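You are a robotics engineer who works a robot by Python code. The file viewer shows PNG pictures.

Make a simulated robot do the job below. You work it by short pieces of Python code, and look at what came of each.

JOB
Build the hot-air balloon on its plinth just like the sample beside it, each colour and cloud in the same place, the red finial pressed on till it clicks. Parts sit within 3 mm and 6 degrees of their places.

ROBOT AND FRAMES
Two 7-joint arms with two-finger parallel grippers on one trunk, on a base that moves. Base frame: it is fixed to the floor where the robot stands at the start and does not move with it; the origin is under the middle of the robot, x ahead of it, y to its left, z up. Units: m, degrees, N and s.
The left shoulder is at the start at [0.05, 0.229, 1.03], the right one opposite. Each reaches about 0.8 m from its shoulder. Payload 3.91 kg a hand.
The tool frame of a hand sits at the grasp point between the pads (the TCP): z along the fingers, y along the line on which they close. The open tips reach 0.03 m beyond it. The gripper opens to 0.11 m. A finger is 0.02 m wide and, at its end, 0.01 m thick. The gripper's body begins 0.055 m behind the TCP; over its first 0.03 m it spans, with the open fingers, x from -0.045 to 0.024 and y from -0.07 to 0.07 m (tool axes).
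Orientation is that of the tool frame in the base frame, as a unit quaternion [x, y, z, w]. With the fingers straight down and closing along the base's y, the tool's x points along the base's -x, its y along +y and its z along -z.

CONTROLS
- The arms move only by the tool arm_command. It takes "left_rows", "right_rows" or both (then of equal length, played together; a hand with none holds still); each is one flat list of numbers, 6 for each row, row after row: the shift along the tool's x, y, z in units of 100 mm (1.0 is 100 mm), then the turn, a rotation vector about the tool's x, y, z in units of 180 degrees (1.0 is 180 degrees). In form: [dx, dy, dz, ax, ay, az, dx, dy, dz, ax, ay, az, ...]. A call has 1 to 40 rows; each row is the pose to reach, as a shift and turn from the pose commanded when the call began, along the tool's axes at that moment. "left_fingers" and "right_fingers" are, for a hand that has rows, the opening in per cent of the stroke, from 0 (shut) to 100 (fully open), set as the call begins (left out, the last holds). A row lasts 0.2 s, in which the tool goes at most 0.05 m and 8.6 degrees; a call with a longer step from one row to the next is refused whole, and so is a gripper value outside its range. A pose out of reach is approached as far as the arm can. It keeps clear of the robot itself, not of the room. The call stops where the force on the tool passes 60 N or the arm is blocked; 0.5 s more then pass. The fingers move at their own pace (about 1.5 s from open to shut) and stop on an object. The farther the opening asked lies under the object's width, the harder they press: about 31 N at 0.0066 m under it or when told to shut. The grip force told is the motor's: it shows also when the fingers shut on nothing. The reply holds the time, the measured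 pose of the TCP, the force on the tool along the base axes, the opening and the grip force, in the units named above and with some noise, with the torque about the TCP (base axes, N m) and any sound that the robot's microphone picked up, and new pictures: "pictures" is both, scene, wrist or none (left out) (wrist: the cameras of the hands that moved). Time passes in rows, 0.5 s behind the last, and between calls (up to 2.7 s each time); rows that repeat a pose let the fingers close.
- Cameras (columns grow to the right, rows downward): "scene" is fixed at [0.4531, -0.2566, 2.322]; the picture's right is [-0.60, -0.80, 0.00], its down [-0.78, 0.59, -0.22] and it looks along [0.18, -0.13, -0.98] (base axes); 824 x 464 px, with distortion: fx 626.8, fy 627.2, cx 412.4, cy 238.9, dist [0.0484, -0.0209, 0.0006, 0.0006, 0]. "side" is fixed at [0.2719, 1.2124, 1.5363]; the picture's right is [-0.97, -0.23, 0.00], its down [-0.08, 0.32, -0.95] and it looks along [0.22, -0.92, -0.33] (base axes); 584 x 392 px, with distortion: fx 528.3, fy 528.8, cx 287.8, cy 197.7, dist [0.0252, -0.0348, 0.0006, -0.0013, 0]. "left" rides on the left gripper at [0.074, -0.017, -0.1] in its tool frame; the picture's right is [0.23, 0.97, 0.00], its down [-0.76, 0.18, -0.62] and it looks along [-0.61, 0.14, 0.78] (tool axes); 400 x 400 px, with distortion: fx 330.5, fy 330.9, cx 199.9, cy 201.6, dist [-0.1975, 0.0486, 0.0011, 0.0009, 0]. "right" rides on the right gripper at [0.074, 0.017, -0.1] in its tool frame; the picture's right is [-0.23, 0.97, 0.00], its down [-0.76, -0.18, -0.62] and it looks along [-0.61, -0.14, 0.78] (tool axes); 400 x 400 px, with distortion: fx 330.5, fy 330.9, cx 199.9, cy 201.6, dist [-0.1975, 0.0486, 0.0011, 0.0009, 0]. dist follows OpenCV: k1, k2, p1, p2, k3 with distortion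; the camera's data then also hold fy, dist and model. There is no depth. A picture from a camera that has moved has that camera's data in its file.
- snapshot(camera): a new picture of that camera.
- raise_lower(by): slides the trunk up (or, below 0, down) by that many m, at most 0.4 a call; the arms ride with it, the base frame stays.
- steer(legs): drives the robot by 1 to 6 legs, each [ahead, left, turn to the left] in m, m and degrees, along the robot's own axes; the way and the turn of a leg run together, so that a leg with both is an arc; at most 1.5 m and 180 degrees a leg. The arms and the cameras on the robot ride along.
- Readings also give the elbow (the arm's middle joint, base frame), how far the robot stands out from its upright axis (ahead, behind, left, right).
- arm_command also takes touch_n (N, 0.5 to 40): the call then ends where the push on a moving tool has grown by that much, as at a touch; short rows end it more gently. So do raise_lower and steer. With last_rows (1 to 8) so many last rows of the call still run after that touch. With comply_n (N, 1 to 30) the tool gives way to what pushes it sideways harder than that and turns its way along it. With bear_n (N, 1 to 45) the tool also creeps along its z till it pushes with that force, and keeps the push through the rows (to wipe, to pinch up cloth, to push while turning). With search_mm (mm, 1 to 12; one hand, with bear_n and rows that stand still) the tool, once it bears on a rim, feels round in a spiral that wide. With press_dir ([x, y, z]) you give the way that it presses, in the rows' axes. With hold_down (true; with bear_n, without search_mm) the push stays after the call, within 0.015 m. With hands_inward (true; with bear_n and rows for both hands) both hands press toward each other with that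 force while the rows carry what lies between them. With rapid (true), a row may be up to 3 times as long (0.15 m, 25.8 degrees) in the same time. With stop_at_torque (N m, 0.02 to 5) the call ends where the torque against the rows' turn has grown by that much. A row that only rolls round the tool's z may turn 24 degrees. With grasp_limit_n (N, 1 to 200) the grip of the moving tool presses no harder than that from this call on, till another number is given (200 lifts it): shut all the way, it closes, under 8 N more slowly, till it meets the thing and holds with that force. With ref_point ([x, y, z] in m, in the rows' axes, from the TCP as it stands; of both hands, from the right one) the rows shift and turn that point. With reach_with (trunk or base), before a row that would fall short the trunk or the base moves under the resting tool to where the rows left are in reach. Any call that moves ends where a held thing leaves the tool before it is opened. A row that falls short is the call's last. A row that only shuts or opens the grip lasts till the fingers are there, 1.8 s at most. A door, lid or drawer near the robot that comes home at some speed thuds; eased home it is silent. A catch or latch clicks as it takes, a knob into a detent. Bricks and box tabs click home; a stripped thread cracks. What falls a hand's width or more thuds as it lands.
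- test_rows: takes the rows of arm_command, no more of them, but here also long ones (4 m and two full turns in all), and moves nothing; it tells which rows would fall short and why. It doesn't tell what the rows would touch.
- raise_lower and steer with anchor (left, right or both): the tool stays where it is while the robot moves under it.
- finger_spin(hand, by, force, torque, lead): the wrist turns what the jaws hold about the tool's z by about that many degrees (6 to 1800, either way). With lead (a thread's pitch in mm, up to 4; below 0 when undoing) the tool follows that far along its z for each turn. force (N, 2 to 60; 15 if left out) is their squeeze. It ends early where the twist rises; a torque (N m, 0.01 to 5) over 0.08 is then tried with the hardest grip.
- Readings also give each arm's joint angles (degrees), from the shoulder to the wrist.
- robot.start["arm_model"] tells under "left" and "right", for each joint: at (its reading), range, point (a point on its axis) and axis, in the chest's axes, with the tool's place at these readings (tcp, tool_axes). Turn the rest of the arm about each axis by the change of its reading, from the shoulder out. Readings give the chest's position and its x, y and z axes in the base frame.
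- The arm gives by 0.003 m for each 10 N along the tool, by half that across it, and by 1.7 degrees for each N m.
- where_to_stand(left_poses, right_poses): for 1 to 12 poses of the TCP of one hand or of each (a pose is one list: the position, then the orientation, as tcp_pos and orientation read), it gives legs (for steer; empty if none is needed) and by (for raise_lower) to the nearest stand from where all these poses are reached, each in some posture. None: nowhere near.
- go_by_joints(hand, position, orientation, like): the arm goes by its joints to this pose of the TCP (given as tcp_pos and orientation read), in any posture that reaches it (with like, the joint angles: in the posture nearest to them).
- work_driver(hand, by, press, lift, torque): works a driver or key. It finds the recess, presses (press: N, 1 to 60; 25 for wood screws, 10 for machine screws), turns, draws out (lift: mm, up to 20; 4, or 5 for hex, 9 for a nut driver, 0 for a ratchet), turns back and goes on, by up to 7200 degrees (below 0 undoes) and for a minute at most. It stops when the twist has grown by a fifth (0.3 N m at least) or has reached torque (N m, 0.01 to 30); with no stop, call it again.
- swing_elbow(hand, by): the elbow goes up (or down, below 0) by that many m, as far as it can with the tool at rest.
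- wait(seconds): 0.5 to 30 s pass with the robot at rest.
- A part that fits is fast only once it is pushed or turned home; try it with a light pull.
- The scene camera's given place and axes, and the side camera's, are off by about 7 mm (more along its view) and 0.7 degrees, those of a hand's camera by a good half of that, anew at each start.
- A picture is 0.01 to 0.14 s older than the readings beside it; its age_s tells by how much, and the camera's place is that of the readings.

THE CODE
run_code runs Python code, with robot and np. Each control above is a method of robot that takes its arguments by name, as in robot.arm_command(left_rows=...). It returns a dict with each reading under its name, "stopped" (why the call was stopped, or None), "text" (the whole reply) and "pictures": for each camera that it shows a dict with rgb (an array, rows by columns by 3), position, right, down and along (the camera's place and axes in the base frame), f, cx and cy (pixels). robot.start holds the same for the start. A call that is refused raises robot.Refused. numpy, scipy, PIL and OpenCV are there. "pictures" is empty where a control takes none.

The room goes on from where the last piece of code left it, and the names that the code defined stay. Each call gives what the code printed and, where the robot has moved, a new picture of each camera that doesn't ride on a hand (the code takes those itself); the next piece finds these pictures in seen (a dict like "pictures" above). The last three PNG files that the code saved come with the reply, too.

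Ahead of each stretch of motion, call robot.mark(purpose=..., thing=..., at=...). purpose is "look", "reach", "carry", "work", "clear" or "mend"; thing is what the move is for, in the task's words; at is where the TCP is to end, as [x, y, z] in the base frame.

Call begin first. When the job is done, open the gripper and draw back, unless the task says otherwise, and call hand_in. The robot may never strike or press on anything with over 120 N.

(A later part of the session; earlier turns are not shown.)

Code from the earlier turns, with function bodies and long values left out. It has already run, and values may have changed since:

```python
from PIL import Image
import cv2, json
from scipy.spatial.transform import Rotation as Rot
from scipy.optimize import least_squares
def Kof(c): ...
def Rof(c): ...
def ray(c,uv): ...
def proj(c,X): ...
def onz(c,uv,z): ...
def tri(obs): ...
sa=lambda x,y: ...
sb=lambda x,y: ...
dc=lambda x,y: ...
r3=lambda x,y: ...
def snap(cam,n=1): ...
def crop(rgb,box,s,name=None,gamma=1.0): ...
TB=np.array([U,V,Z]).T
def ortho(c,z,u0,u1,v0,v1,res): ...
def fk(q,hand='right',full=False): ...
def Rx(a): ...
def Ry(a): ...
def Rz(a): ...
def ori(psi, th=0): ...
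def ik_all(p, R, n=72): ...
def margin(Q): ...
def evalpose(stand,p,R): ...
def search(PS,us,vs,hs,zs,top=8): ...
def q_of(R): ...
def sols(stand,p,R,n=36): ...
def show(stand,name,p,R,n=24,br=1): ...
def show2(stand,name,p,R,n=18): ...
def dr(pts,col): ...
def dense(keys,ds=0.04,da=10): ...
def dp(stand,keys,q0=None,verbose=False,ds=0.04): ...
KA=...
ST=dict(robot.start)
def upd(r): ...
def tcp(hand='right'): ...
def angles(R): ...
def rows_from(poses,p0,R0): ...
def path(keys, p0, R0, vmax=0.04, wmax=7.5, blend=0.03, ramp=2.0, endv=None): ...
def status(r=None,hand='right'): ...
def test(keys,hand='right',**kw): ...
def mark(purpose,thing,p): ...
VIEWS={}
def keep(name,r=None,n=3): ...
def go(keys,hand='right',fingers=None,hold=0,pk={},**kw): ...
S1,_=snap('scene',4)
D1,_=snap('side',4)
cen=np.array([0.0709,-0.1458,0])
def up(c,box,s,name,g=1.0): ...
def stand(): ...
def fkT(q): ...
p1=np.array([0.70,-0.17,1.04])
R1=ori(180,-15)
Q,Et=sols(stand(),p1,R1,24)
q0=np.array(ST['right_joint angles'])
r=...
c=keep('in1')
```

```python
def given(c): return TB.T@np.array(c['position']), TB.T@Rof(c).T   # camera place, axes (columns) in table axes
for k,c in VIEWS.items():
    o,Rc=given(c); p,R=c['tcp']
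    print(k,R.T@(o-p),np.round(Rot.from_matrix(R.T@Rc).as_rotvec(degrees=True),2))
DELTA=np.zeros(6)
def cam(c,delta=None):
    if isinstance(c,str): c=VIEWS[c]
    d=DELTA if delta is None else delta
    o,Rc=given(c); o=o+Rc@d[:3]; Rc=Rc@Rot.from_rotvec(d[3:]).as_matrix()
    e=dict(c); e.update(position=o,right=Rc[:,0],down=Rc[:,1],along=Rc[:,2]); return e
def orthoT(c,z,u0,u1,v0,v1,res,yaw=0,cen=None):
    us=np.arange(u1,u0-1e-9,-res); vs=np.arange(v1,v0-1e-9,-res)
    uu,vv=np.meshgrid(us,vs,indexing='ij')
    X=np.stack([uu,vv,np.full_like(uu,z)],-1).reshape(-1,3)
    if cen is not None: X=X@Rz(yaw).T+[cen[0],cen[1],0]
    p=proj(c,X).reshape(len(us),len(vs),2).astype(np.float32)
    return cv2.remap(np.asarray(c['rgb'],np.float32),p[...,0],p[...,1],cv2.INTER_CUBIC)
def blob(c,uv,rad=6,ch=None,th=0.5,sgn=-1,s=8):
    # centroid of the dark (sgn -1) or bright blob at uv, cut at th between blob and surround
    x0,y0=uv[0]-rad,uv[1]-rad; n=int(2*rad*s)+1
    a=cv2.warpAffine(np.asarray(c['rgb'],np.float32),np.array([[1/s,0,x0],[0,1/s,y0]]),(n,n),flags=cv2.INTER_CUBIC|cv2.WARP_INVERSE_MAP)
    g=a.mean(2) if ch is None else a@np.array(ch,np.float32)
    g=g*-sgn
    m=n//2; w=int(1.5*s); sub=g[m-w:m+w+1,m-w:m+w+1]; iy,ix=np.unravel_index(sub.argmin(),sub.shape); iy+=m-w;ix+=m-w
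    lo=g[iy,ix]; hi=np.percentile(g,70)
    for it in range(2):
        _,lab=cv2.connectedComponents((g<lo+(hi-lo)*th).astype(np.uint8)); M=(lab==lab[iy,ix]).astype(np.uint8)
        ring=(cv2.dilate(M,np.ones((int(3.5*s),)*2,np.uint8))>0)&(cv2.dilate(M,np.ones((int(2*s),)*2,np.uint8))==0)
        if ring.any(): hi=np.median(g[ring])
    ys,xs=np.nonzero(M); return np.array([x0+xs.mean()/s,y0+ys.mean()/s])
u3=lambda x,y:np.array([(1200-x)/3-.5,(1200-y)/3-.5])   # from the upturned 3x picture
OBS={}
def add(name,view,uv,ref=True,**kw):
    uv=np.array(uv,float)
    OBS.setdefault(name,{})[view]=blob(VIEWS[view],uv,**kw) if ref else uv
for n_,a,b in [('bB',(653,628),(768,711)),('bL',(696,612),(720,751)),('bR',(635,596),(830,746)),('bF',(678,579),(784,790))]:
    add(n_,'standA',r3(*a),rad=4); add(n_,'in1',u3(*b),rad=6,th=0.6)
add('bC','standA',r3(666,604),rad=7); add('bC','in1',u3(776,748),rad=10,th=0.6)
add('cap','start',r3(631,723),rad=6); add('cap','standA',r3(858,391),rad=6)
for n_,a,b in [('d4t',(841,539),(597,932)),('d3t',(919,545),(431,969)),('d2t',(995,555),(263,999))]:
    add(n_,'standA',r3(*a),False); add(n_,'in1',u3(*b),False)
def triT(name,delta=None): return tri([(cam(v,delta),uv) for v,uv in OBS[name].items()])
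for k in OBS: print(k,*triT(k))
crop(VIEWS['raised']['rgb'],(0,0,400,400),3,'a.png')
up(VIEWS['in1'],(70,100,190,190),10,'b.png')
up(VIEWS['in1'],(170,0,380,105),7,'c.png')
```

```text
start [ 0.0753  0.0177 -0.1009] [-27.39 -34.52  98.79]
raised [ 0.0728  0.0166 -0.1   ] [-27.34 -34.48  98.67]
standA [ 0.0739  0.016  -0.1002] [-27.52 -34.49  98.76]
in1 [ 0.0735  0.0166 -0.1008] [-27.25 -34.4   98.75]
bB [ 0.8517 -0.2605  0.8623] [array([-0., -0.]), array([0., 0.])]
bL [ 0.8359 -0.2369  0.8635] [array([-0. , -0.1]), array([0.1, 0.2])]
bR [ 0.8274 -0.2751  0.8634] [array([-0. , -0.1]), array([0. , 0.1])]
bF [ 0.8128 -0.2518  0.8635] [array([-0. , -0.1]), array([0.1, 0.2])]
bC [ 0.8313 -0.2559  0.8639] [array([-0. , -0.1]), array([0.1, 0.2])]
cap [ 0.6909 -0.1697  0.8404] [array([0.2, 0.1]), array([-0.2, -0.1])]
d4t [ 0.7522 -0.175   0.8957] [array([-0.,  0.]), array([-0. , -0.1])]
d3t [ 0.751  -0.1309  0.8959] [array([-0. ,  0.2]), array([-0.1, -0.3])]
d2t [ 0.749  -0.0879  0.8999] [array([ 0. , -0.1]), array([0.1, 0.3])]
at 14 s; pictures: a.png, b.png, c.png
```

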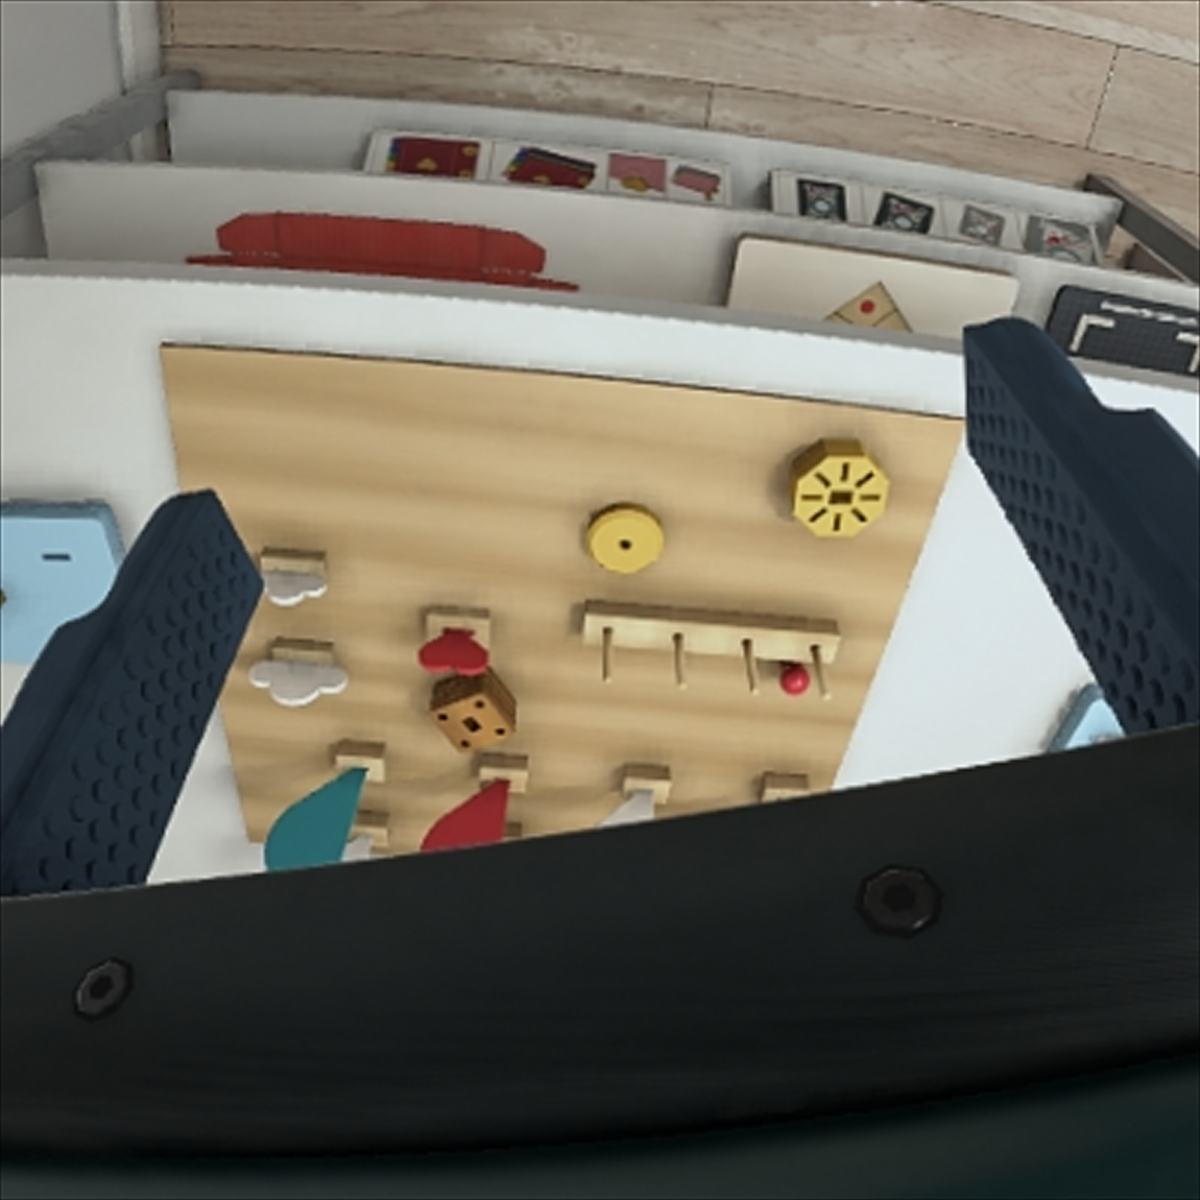

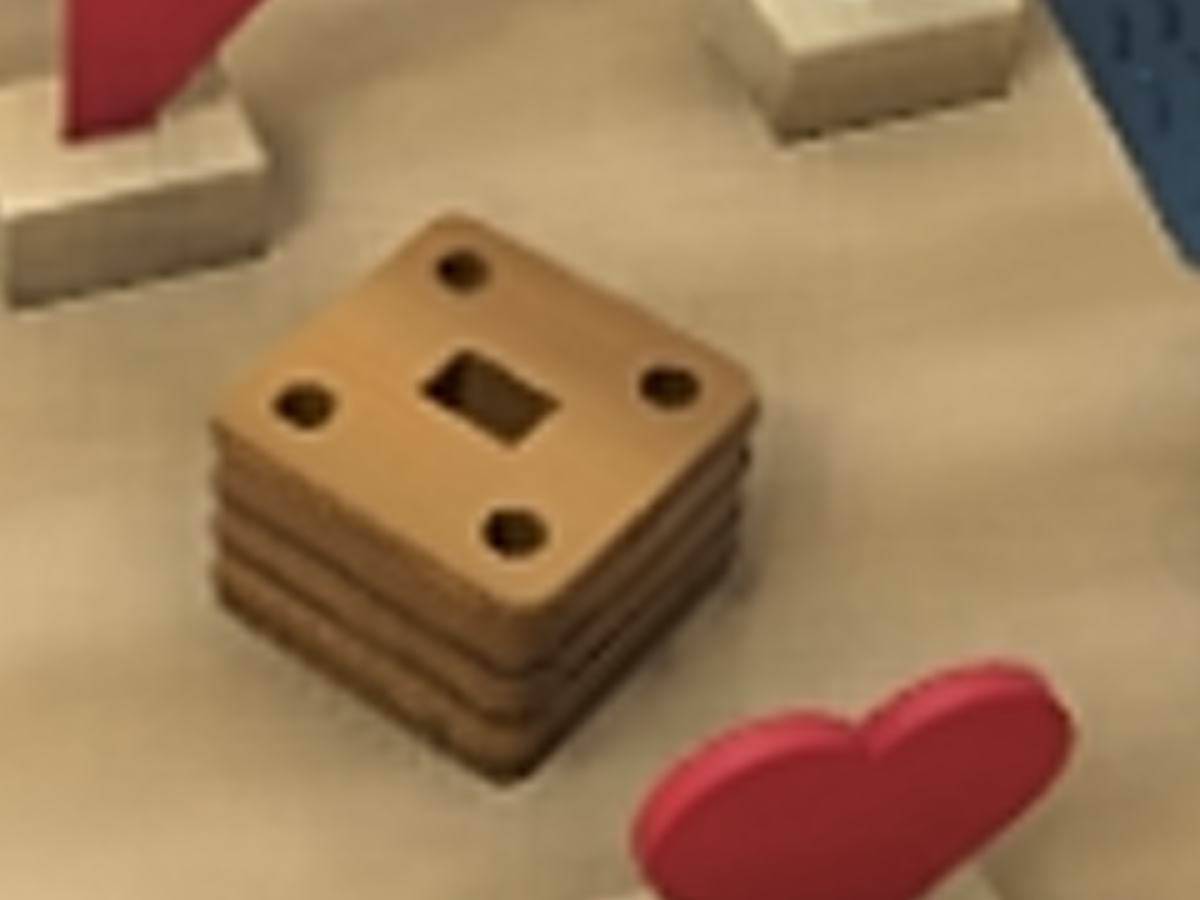

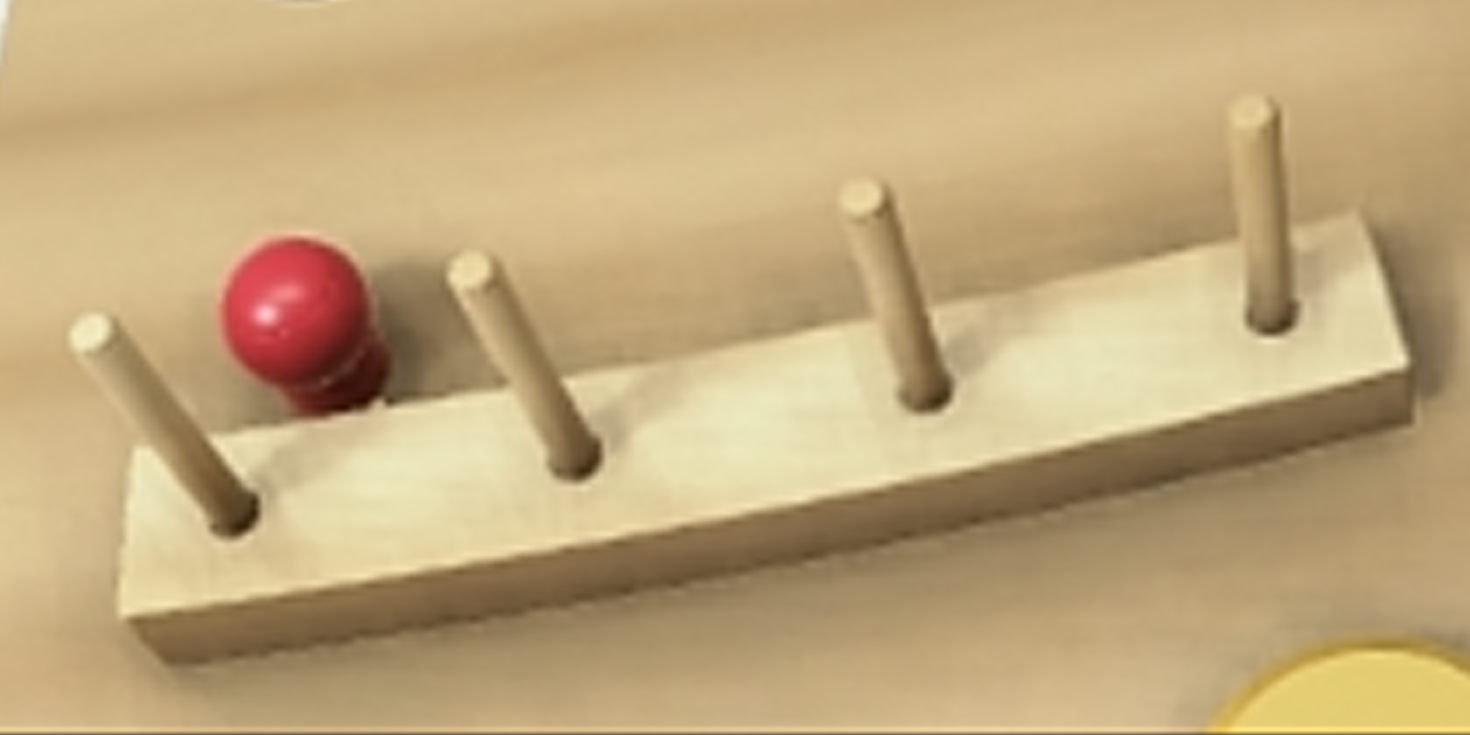

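```python
for n_,a in [('bB',(465,744)),('bL',(500,731)),('bR',(442,717)),('bF',(478,703))]: add(n_,'raised',r3(*a),rad=3)
add('bC','raised',r3(471,724),rad=5); add('cap','raised',r3(625,544),rad=5)
add('ringC','start',r3(902,675),rad=8); add('ringC','raised',r3(840,497),rad=6); add('ringC','standA',r3(1093,339),rad=7)
add('slotH','raised',r3(56,556),rad=8); add('slotH','standA',r3(201,406),rad=9)
for n_,a in [('d4t',(607,680)),('d3t',(681,686)),('d2t',(754,691)),('d1t',(827,696))]: add(n_,'raised',r3(*a),False)
uc=lambda x,y,box,s:np.array([box[2]-x/s-.5,box[3]-y/s-.5])
bx=(170,0,380,105)
for n_,a in [('d4t',(1254,112)),('d3t',(863,197)),('d2t',(472,271)),('d1t',(91,333))]: add(n_,'in1',uc(*a,bx,7),False)
for k in OBS: print(k,*triT(k))
# tool frame as seen by the camera
Ms=[(c['tcp'][1].T@(given(c)[0]-c['tcp'][0]),Rot.from_matrix(c['tcp'][1].T@given(c)[1])) for c in VIEWS.values()]
CO=np.mean([m[0] for m in Ms],0); CR=Rot.concatenate([m[1] for m in Ms]).mean().as_matrix(); print(CO,CR.T)
def toolcam(c,delta=None):
    if isinstance(c,str): c=VIEWS[c]
    d=DELTA if delta is None else delta
    Rc=CR@Rot.from_rotvec(d[3:]).as_matrix()
    e=dict(c); e.update(position=CO+CR@d[:3],right=Rc[:,0],down=Rc[:,1],along=Rc[:,2]); return e
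def onplane(c,uv,p,n):
    d=ray(c,uv);o=np.array(c['position']); return o+d*((np.array(p)-o)@n)/(d@n)
tc=toolcam('standA')
for uv,s in [((213,490),-1),((263,583),-1),((965,328),1),((968,452),1)]:
    print(onplane(tc,r3(*uv),[0,s*.0548,0],np.array([0,1,0])))
avg=np.mean([VIEWS[k]['rgb'] for k in ('standA',)],0)
crop(avg,(0,150,110,305),8,'a.png',0.5); crop(avg,(300,95,400,255),8,'b.png',0.5)
```

```text
bB [ 0.8517 -0.2605  0.8623] [array([-0., -0.]), array([-0. ,  0.1]), array([ 0.1, -0. ])]
bL [ 0.836  -0.237   0.8633] [array([-0.1, -0.1]), array([-0. ,  0.1]), array([0.1, 0.1])]
bR [ 0.8276 -0.2754  0.863 ] [array([-0.2, -0.2]), array([-0.1,  0. ]), array([0.3, 0.1])]
bF [ 0.8129 -0.2518  0.8631] [array([-0.1, -0.2]), array([0.1, 0. ]), array([0. , 0.2])]
bC [ 0.8314 -0.2561  0.8637] [array([-0.1, -0.2]), array([-0. ,  0.1]), array([0.2, 0.1])]
cap [ 0.6903 -0.1705  0.8416] [array([-0.3,  0.4]), array([-0.4, -0.2]), array([ 0.6, -0.1])]
d4t [ 0.7522 -0.1751  0.8951] [array([-0.2, -0.2]), array([-0.1, -0.1]), array([0.2, 0.2])]
d3t [ 0.7513 -0.1308  0.8954] [array([-0.1,  0.1]), array([-0.4, -0.2]), array([0.2, 0. ])]
d2t [ 0.7508 -0.0864  0.896 ] [array([-0.3, -0.5]), array([0.2, 0.1]), array([0.1, 0.4])]
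ringC [ 0.6357 -0.0536  0.8525] [array([-0.4,  0.5]), array([ 0.7, -0.1]), array([-0.4, -0.3])]
slotH [ 0.7331 -0.5279  0.8489] [array([0.1, 0.1]), array([-0.1, -0.1])]
d1t [ 0.7545 -0.0391  0.89  ] [array([-0.1, -0.1]), array([0.2, 0.1])]
[ 0.0739  0.0167 -0.1005] [[-0.2268  0.9739 -0.0001]
 [-0.7623 -0.1776 -0.6224]
 [-0.6062 -0.1411  0.7827]]
[ 0.0153 -0.0548  0.0188]
[-0.0023 -0.0548  0.0191]
[0.011  0.0548 0.0287]
[-0.0097  0.0548  0.029 ]
at 14 s; pictures: a.png, b.png
```

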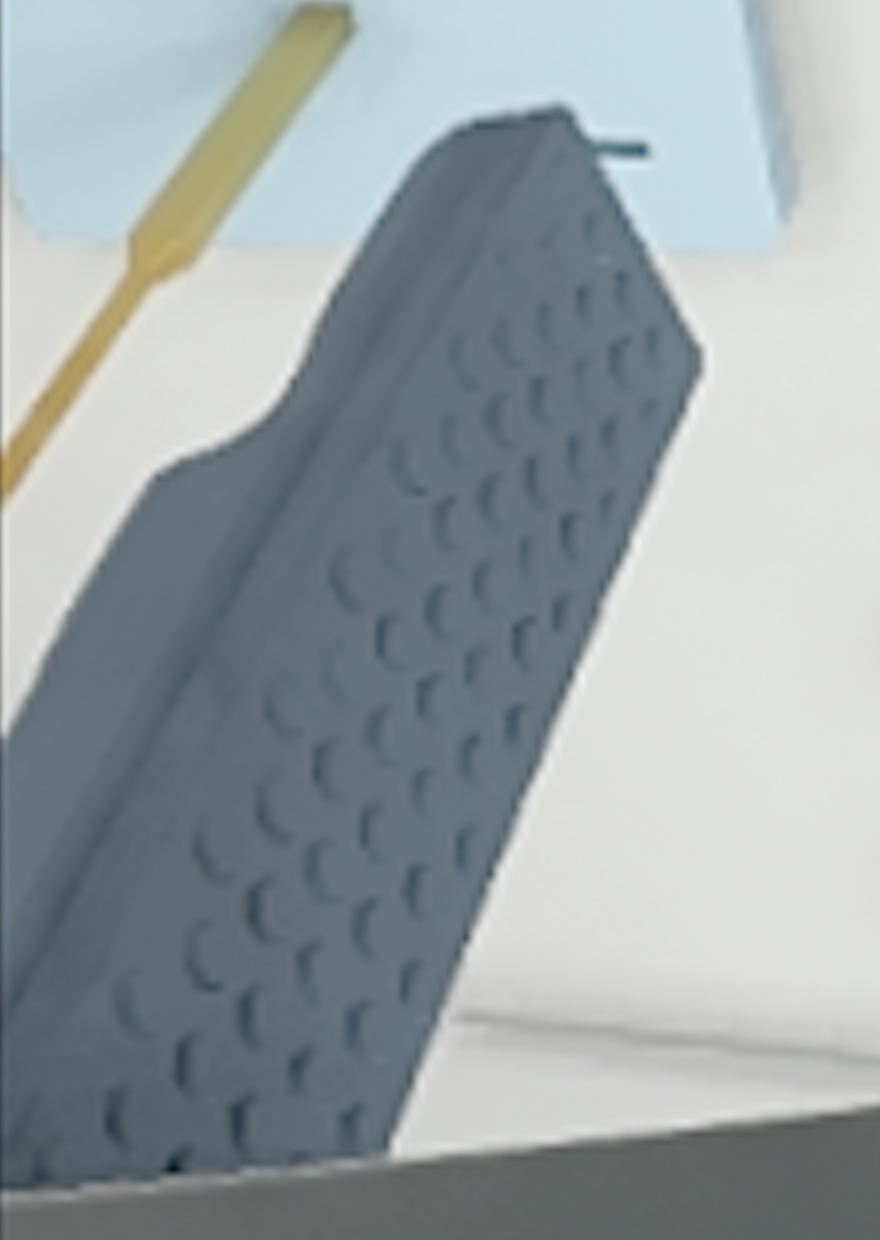

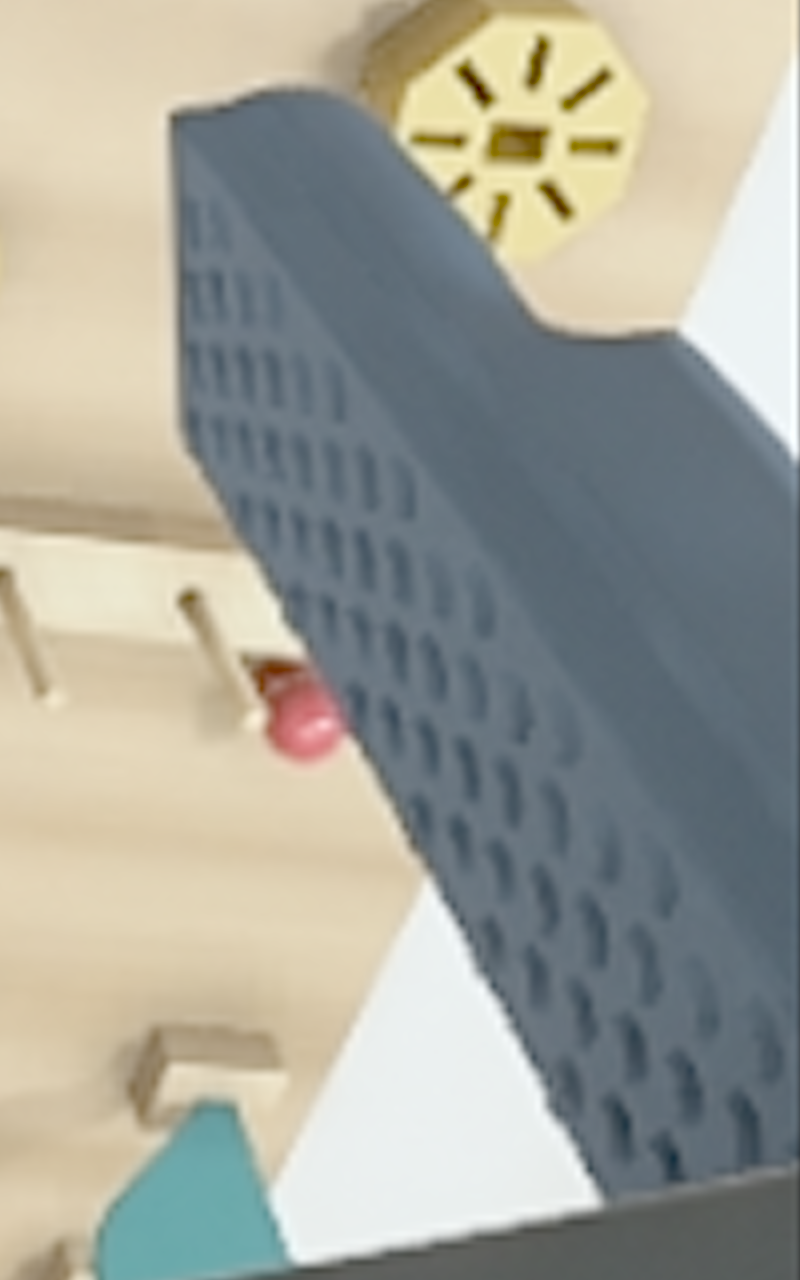

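```python
FOBS=[(-1,1,0.1096,(70.4,162.5)),(-1,-1,0.1096,(87.75,195.0)),(1,1,0.1096,(320.75,108.6)),(1,-1,0.1096,(322.0,148.0))]
def railedge(c,xs):
    g=np.asarray(c['rgb']).mean(2)**1.0; out=[]
    for x in xs:
        y0=int(round(np.interp(x,[50,200,372],[294.5,275.5,245]))); col=g[y0-6:y0+7,x]
        a,b=col[:3].mean(),col[-3:].mean()
        if a-b<90 or col[:3].std()>4: continue
        d=-np.diff(col); i=d.argmax()
        if 0<i<len(d)-1:
            w=np.clip(d[max(0,i-2):i+3],0,None); out.append((x,y0-6+.5+(w*np.arange(max(0,i-2),max(0,i-2)+len(w))).sum()/w.sum()))
    return np.array(out)
RE=np.vstack([railedge(VIEWS[k],range(55,368,6)) for k in ('standA','raised','in1')]); print(len(RE))
SIG={}; VC={}
def BA(verbose=True,pn=(0.0002,0.03),skip=()):
    global DELTA,PTS,FA
    names=[k for k in OBS if len(OBS[k])>=2 and k not in skip]; views=sorted({v for k in names for v in OBS[k]})
    X0=np.array([triT(k)[0] for k in names])
    G={v:given(VIEWS[v]) for v in views}; c0=VIEWS[views[0]]
    und=lambda uv:cv2.undistortPointsIter(np.array(uv,float).reshape(-1,1,2),Kof(c0),np.array(c0['dist'],float),None,None,(3,50,1e-10)).reshape(-1,2)
    ii=[];vv=[];uv=[];sg=[]
    for i,k in enumerate(names):
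        for v,p in OBS[k].items(): ii.append(i);vv.append(views.index(v));uv.append(p);sg.append(SIG.get(k,0.25))
    ii=np.array(ii);vv=np.array(vv);un=und(uv);sg=np.array(sg)
    O=np.array([G[v][0] for v in views]);RR=np.array([G[v][1] for v in views])
    fu=und([f[3] for f in FOBS]); ru=np.c_[und(RE),np.ones(len(RE))]
    def res(x,parts=False):
        d=x[:6];a,zt,rx,dw=x[6:10]; pv=x[10:10+6*len(views)].reshape(-1,6); X=x[10+6*len(views):].reshape(-1,3)
        o=O+RR@d[:3]+pv[:,:3]; Rc=RR@Rot.from_rotvec(d[3:]).as_matrix()@Rot.from_rotvec(pv[:,3:]).as_matrix()
        Y=np.einsum('nji,nj->ni',Rc[vv],X[ii]-o[vv]); r1=(Y[:,:2]/Y[:,2:]-un)*330
        ot=CO+CR@d[:3]; Rt=CR@Rot.from_rotvec(d[3:]).as_matrix()
        F=np.array([[f[1]*a,f[0]*(f[2]+dw)/2,zt] for f in FOBS]); Y=(F-ot)@Rt; r2=(Y[:,:2]/Y[:,2:]-fu)*330
        n=np.cross(np.array([rx,0,-0.055])-ot,[0,1,0]);n/=np.linalg.norm(n); r3_=(ru@Rt.T@n)*330
        if parts: return r1,r2,r3_
        return np.r_[(r1/sg[:,None]).ravel(),r2.ravel()/0.4,r3_/1.0,d[:3]/0.003,d[3:]/np.radians(0.35),(zt-0.03)/0.0007,dw/0.0007,(pv[:,:3]/pn[0]).ravel(),(pv[:,3:]/np.radians(pn[1])).ravel()]
    x0=np.r_[DELTA,0.0095,0.03,0.024,0,np.zeros(6*len(views)),X0.ravel()]
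    s=least_squares(res,x0,x_scale=0.001,loss='soft_l1',f_scale=2)
    DELTA=s.x[:6].copy(); PTS=dict(zip(names,s.x[10+6*len(views):].reshape(-1,3))); FA=s.x[6:10]
    cov=np.linalg.inv(s.jac.T@s.jac); sd=np.sqrt(np.diag(cov))
    r1,r2,r3_=res(s.x,True)
    print('dt tool mm',CR@DELTA[:3]*1000,'sd',np.sqrt(np.diag(CR@cov[:3,:3]@CR.T))*1000,'dr deg',np.degrees(DELTA[3:]),'sd',np.degrees(sd[3:6]),'finger',FA)
    print('rms',r1.std(),r2.std(),r3_.std())
    if verbose:
        for i,k in enumerate(names): print(k,PTS[k],np.round(np.abs(r1[ii==i]).max(),2),len(OBS[k]))
        print(np.round(r2,2).tolist())
        for v,pv in zip(views,s.x[10:10+6*len(views)].reshape(-1,6)): print(v,np.round(pv[:3]*1000,2),np.round(np.degrees(pv[3:]),3))
BA()
```

```text
107
dt tool mm [-3.5053  3.3007  6.4734] sd [0.5507 0.2674 1.2875] dr deg [-0.353  -0.3865  0.2099] sd [0.0888 0.0988 0.0486] finger [0.0095 0.0294 0.0227 0.001 ]
rms 0.14055695458502623 0.14641450762549152 0.08236430049921593
bB [ 0.8586 -0.2603  0.8569] 0.12 3
bL [ 0.8431 -0.2365  0.8576] 0.08 3
bR [ 0.8343 -0.275   0.8575] 0.12 3
bF [ 0.8196 -0.2513  0.8575] 0.16 3
bC [ 0.8383 -0.2557  0.8581] 0.06 3
cap [ 0.6973 -0.1689  0.8351] 0.29 3
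d4t [ 0.7598 -0.1736  0.8883] 0.14 3
d3t [ 0.7601 -0.1286  0.8874] 0.45 3
d2t [ 0.7595 -0.084   0.8882] 0.33 3
ringC [ 0.644  -0.0504  0.8443] 0.62 3
slotH [ 0.7378 -0.5277  0.8432] 0.02 2
d1t [ 0.7627 -0.0368  0.8834] 0.14 2
[[0.06, 0.02], [0.06, -0.3], [-0.08, -0.01], [0.05, 0.25]]
in1 [-0.07  0.06 -0.04] [0.011 0.006 0.003]
raised [-0.07  0.24  0.03] [0.004 0.075 0.003]
standA [-0.   -0.19 -0.08] [ 0.011 -0.049 -0.013]
start [ 0.15 -0.09  0.09] [-0.031 -0.021  0.006]
at 14 s; pictures: none, as the robot has not moved
```

```python
RD=ori(180,-15)
def tcp_for(pt,R,off): return np.array(pt)-R@np.array(off)
pg=tcp_for(PTS['d4t']+[0,0,-0.009],RD,[0,0,0.021]); print(pg)
mark('reach','first dowel',pg)
r=go([(pg+[0,0,0.034],RD)],fingers=14,pk=dict(vmax=0.025))
c=keep('d4pre'); up(c,(0,0,400,400),3,'a.png')
o,Rc=given(c);p,R=tcp();print(R.T@(o-p))
```

```text
[ 0.7543 -0.1736  0.8996]
7 rows
t 15.5 p [ 0.7524 -0.1725  0.934 ] ang [180.   -14.75   0.35] F [ 0.2824  0.1011 -0.4   ] M [ 0.006   0.0128 -0.02  ] w 0.0154 gf 0.0
   q [102.1, 38.9, -121.0, 81.5, 89.5, -61.1, 63.2] elbow [ 0.5351 -0.3984  1.2247] chest z 1.1804 stopped None
    ["right joints allow a turn about the tool's z of: [110.0, -230.0]"]
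[ 0.074   0.0176 -0.1021]
at 15 s; pictures: scene, side, a.png
```

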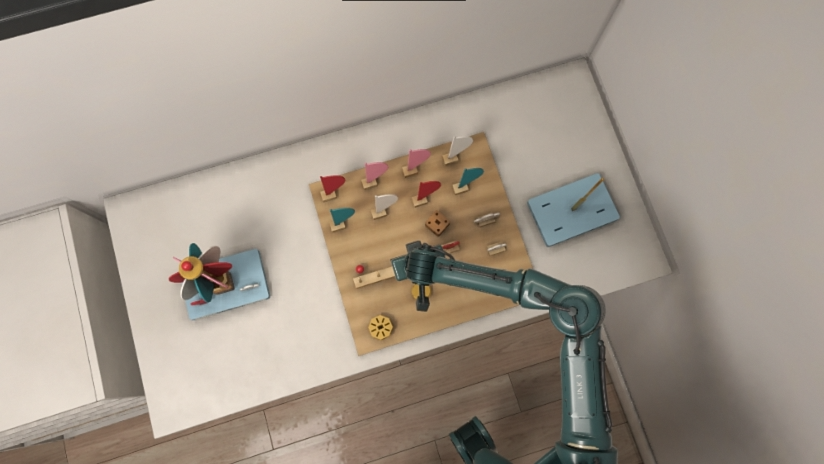

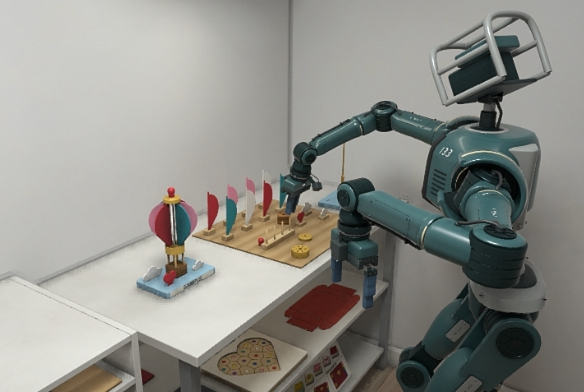

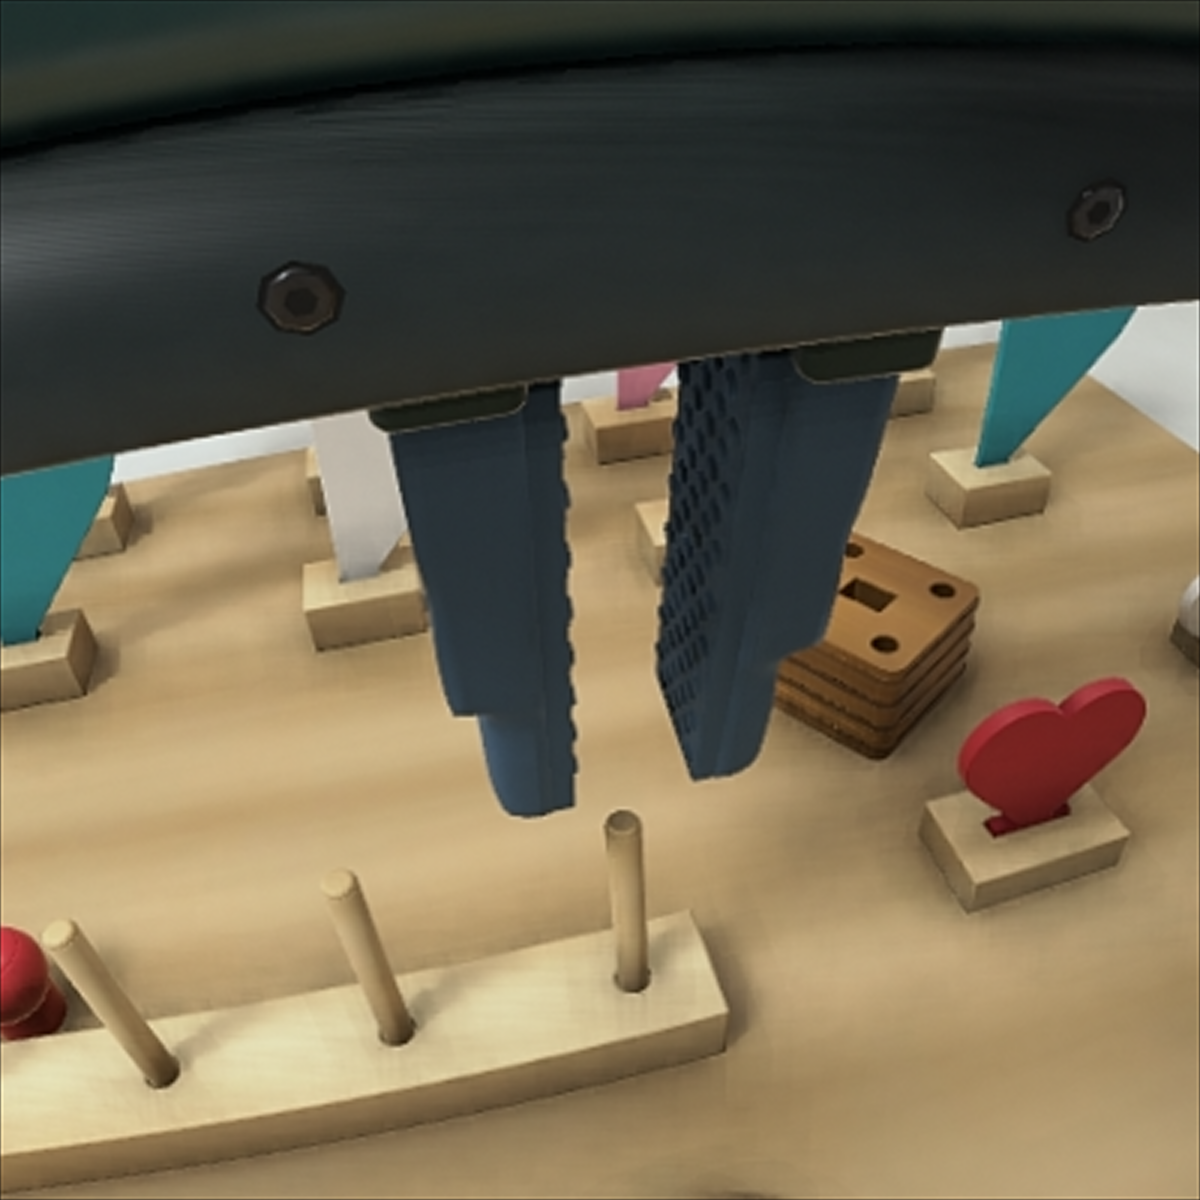

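```python
def setCO():
    global CO,CR
    Ms=[(c['tcp'][1].T@(given(c)[0]-c['tcp'][0]),Rot.from_matrix(c['tcp'][1].T@given(c)[1])) for c in VIEWS.values()]
    CO=np.mean([m[0] for m in Ms],0); CR=Rot.concatenate([m[1] for m in Ms]).mean().as_matrix(); print('CO',CO,np.std([m[0] for m in Ms],0),CR.T.ravel())
def toolpose(c):
    if isinstance(c,str): c=VIEWS[c]
    o,Rc=given(c); R=Rc@CR.T; return o-R@CO,R
setCO()
for k in VIEWS:
    p,R=toolpose(k); print(k,p,np.round(angles(R),2))
v='d4pre'; c=VIEWS[v]
add('bR',v,u3(942,591),rad=8,th=0.6); add('bF',v,u3(883,644),rad=8,th=0.6); add('bC',v,u3(867,596),rad=12,th=0.6)
up(c,(150,55,300,180),9,'a.png'); up(c,(160,125,260,290),8,'b.png',0.6)
up(c,(310,25,400,105),10,'c.png')
```

```text
CO [ 0.0739  0.0169 -0.1008] [0.0008 0.0007 0.0007] [-0.2269  0.9739  0.0002 -0.7621 -0.1774 -0.6227 -0.6065 -0.1415  0.7824]
start [ 0.4284 -0.2138  1.0771] [199.53  -0.02   0.02]
raised [ 0.4302 -0.2152  1.2268] [199.65   0.03  -0.02]
standA [ 0.5452 -0.3273  1.2265] [199.48  -0.09   0.1 ]
in1 [ 0.7002 -0.1715  1.0398] [180.04 -15.18  -0.26]
d4pre [ 0.752  -0.172   0.9354] [179.96 -14.82   0.25]
at 15 s; pictures: a.png, b.png, c.png
```

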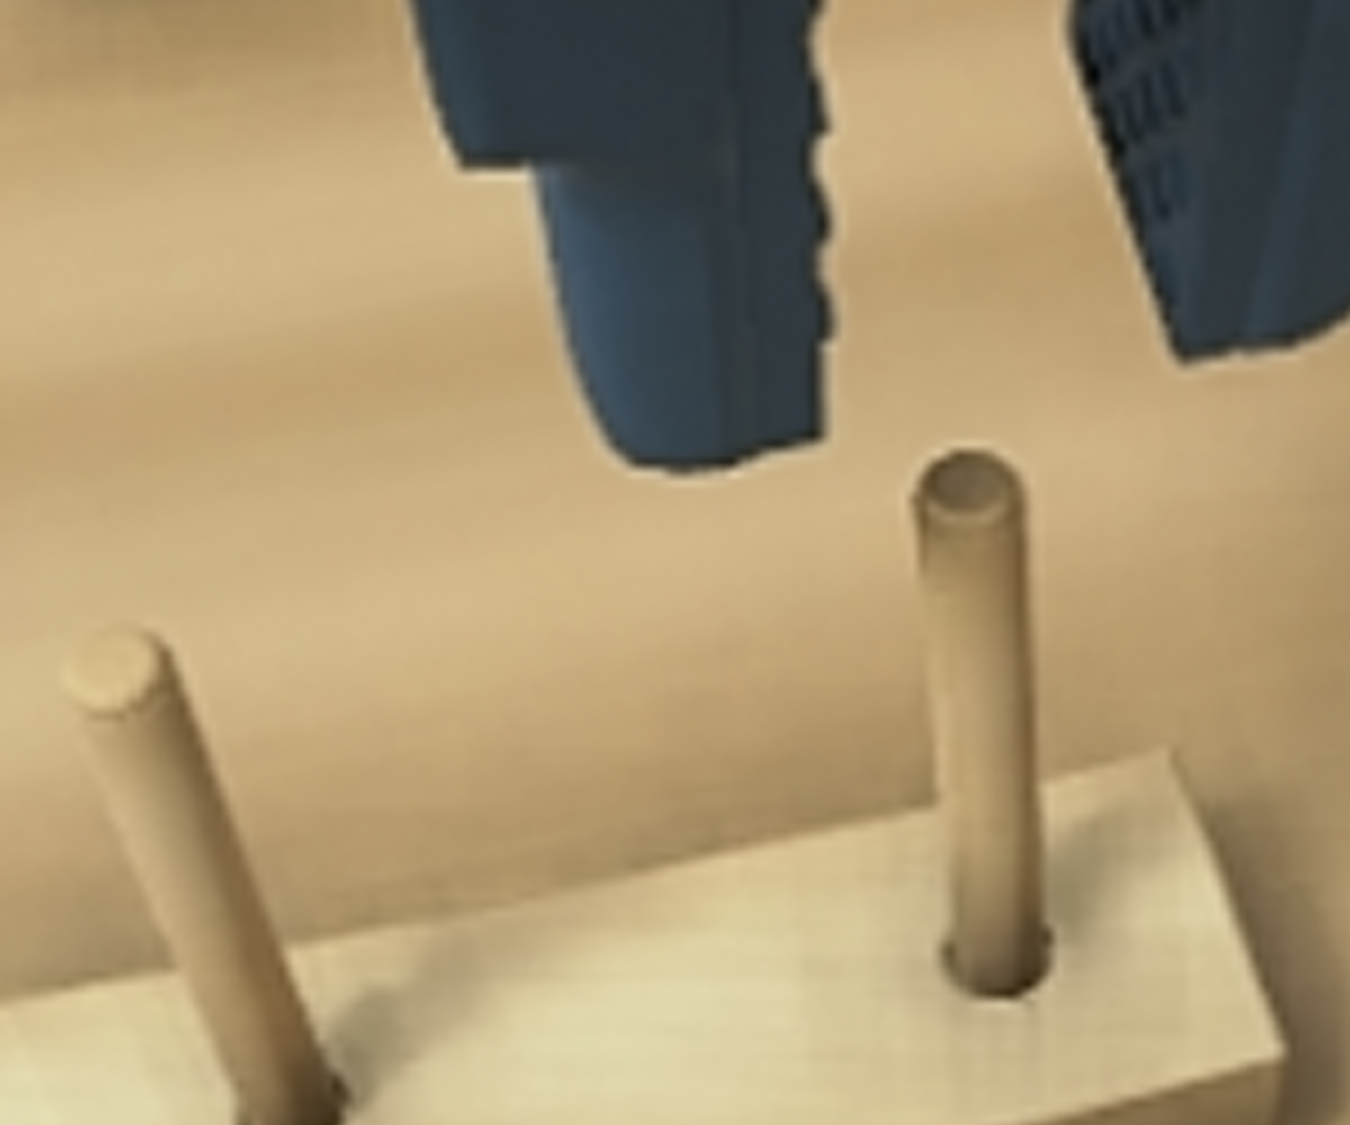

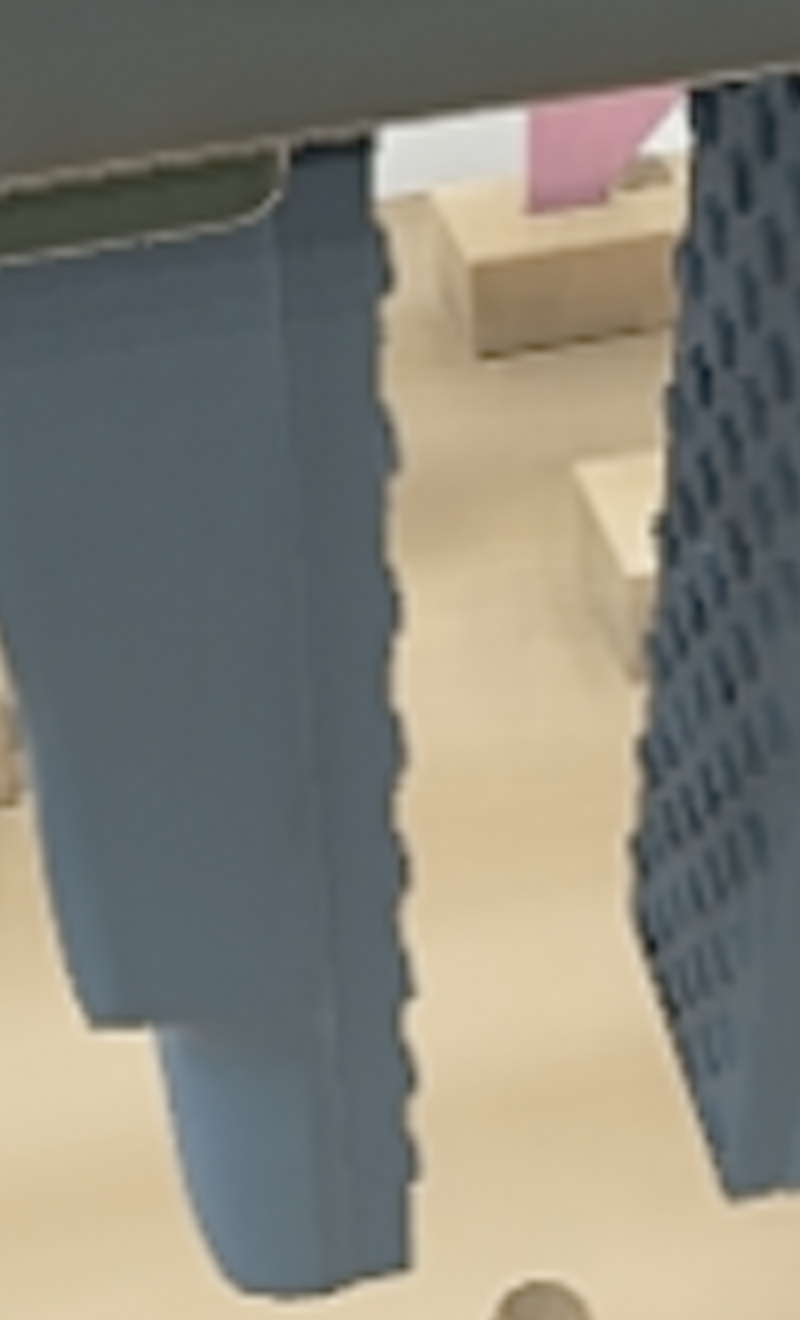

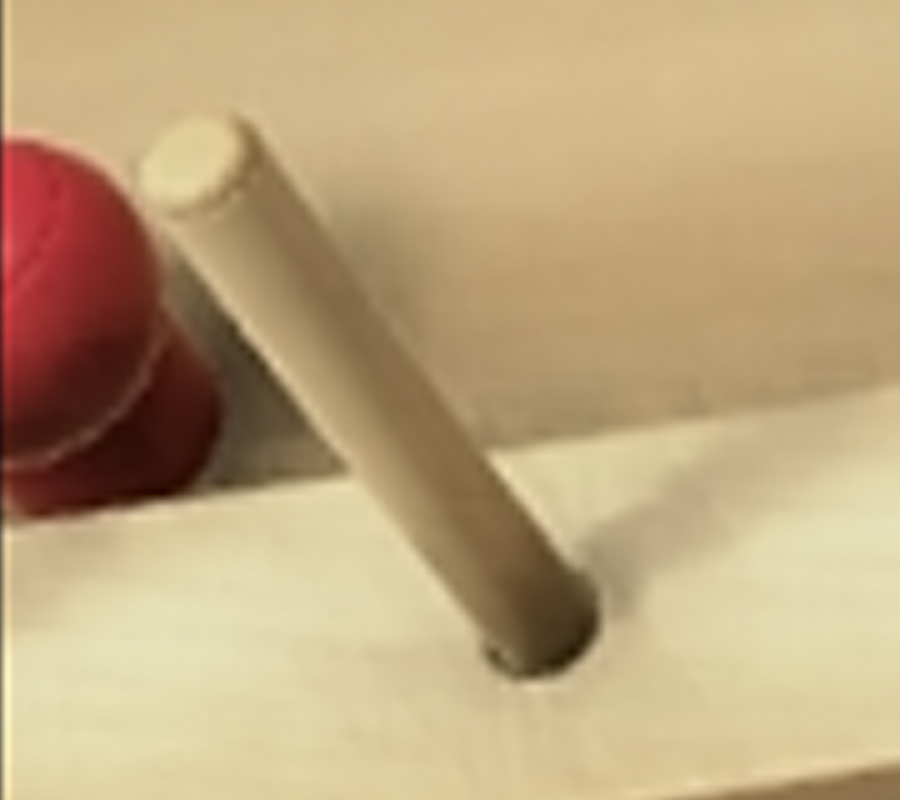

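```python
for i in range(3):
    c2,r_=snap('right',1); p,R=toolpose(c2); print(p,np.round(angles(R),2),c2['age_s'],r_['text'])
print(np.abs(c2['rgb']-VIEWS['d4pre']['rgb']).mean())
c3,_=snap('right',1); print(np.abs(c2['rgb']-c3['rgb']).mean())
g=lambda c:np.float32(c['rgb'].mean(2)[20:130,100:380])
print(cv2.phaseCorrelate(g(c2),g(VIEWS['d4pre'])))
```

```text
[ 0.752  -0.172   0.9354] [179.96 -14.82   0.25] 0.046 taken
[ 0.752  -0.172   0.9354] [179.96 -14.82   0.25] 0.046 taken
[ 0.752  -0.172   0.9354] [179.96 -14.82   0.25] 0.046 taken
0.7469554
1.688027
((0.010230736580666644, 0.005495762501873003), 0.9979739869082416)
at 15 s; pictures: none, as the robot has not moved
```

```python
A_=lambda x,y:uc(x,y,(150,55,300,180),9); B_=lambda x,y:uc(x,y,(160,125,260,290),8); C_=lambda x,y:uc(x,y,(310,25,400,105),10)
FOBS+=[(1,1,0.0154,A_(826,438)),(-1,1,0.0154,A_(1183,365)),(-1,-1,0.0154,B_(633,905))]
add('d4t',v,A_(969,487),False); add('d3t',v,A_(112,666),False); add('d2t',v,C_(193,158),False)
add('d4h',v,A_(998,952),False); add('d2h',v,C_(541,625),False); add('d3h',v,u3(397,1029),False)
for n_,a in [('d4h',(1272,312)),('d3h',(926,389)),('d2h',(575,456)),('d1h',(234,514))]: add(n_,'in1',uc(*a,bx,7),False)
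for n_,a in [('d4h',(827,496)),('d3h',(901,503)),('d2h',(973,512))]: add(n_,'standA',r3(*a),False)
for n_,a in [('d4h',(607,633)),('d3h',(678,638)),('d2h',(747,644)),('d1h',(816,650))]: add(n_,'raised',r3(*a),False)
for k in OBS:
    if k[0]=='d': SIG[k]=0.45
BA()
```

```text
dt tool mm [-2.9338  2.8621  5.7385] sd [0.2519 0.2024 0.9019] dr deg [-0.2979 -0.1864  0.2026] sd [0.0588 0.0732 0.0472] finger [0.0096 0.0293 0.022  0.0018]
rms 0.27408164790540523 0.31653587672012423 0.09942207251251987
bB [ 0.8582 -0.2587  0.8567] 0.17 3
bL [ 0.8426 -0.2349  0.8576] 0.06 3
bR [ 0.8337 -0.2735  0.8574] 0.15 4
bF [ 0.8189 -0.2499  0.8575] 0.16 4
bC [ 0.8396 -0.2538  0.857 ] 1.15 4
cap [ 0.6959 -0.1678  0.8361] 0.26 3
d4t [ 0.759  -0.1723  0.8884] 0.15 4
d3t [ 0.7584 -0.1273  0.889 ] 0.57 4
d2t [ 0.7575 -0.083   0.89  ] 0.34 4
ringC [ 0.6422 -0.0497  0.8459] 0.56 3
slotH [ 0.7379 -0.5268  0.8423] 0.02 2
d1t [ 0.7612 -0.0356  0.8843] 0.13 2
d4h [ 0.7582 -0.1719  0.8447] 0.59 4
d2h [ 0.7575 -0.0829  0.8454] 0.85 4
d3h [ 0.7574 -0.1275  0.8458] 0.36 4
d1h [ 0.7576 -0.0382  0.8451] 0.8 2
[[-0.26, -0.13], [-0.11, -0.06], [-0.21, 0.04], [-0.17, 0.68], [0.38, -0.22], [0.38, 0.27], [0.1, -0.58]]
d4pre [ 0.04 -0.48  0.01] [-0.003 -0.032  0.01 ]
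in1 [-0.14  0.63 -0.08] [0.032 0.048 0.011]
raised [-0.05  0.21  0.03] [-0.001  0.06  -0.003]
standA [-0.   -0.18 -0.06] [ 0.006 -0.045 -0.025]
start [ 0.15 -0.05  0.1 ] [-0.036 -0.013  0.006]
at 15 s; pictures: none, as the robot has not moved
```

```python
del OBS['bC']['d4pre']; BA(False)
NOW={}; CMD={}; TRK=[]
def look(name=None,n=3):
    c,_=snap('right',n); c['tcp']=tcp(); c['w']=ST['right_grip_width']
    NOW['c']=c; NOW['p'],NOW['R']=toolpose(c)
    if name: VIEWS[name]=c
    return c
def move(keys,fingers=None,hold=0,name=None,pk={},**kw):
    p0,R0=NOW['p'],NOW['R']; ps=path(keys,p0,R0,**pk); ps+=[ps[-1]]*hold
    a={'right_rows':rows_from(ps,p0,R0)}
    if fingers is not None: a['right_fingers']=fingers
    r=upd(robot.arm_command(**a,**kw)); print(len(ps),'rows'); status(r)
    c=look(name); e=NOW['p']-ps[-1][0]; er=Rot.from_matrix(NOW['R']@ps[-1][1].T).as_rotvec(degrees=True)
    TRK.append((p0,ps[-1][0],NOW['p'],er))
    print('   now',NOW['p'],np.round(angles(NOW['R']),2),'miss mm',np.round(e*1000,1),'deg',np.round(er,2))
    return r
def test(keys,**kw):
    p0,R0=NOW['p'],NOW['R']; ps=path(keys,p0,R0,**kw); n=len(ps)
    if len(ps)>40: ps=[ps[int(i)] for i in np.round(np.linspace(0,len(ps)-1,40))]
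    r=robot.test_rows(right_rows=rows_from(ps,p0,R0)); print(n,'rows:',r['text'])
look()
pt=PTS['d4t']+(PTS['d4h']-PTS['d4t'])*0.009/0.044; print(pt)
pg=tcp_for(pt,RD,[0,0,0.021])
mark('reach','first dowel',pg)
r=move([(pg,RD)],name='d4at',pk=dict(vmax=0.015),hold=1)
up(VIEWS['d4at'],(100,60,320,290),5,'a.png')
```

```text
dt tool mm [-2.9632  2.8452  5.7158] sd [0.2515 0.1969 0.9001] dr deg [-0.2804 -0.1829  0.2012] sd [0.0587 0.0707 0.0472] finger [0.0096 0.0293 0.022  0.0018]
rms 0.20845392902833285 0.3177534742956447 0.10189804600915196
[ 0.7588 -0.1721  0.8795]
6 rows
t 16.8 p [ 0.7551 -0.1739  0.8971] ang [179.99 -14.88   0.25] F [0.2487 0.1953 0.3   ] M [-0.0027 -0.0222  0.01  ] w 0.0154 gf 0.2
   q [97.5, 37.7, -121.2, 79.0, 87.3, -57.7, 63.7] elbow [ 0.5373 -0.3911  1.2025] chest z 1.1804 stopped None
    ["right joints allow a turn about the tool's z of: [110.0, -230.0]"]
   now [ 0.7544 -0.1728  0.899 ] [179.95 -14.97   0.37] miss mm [ 1.  -0.6 -0.8] deg [ 0.37  0.03 -0.05]
at 17 s; pictures: scene, side, a.png
```

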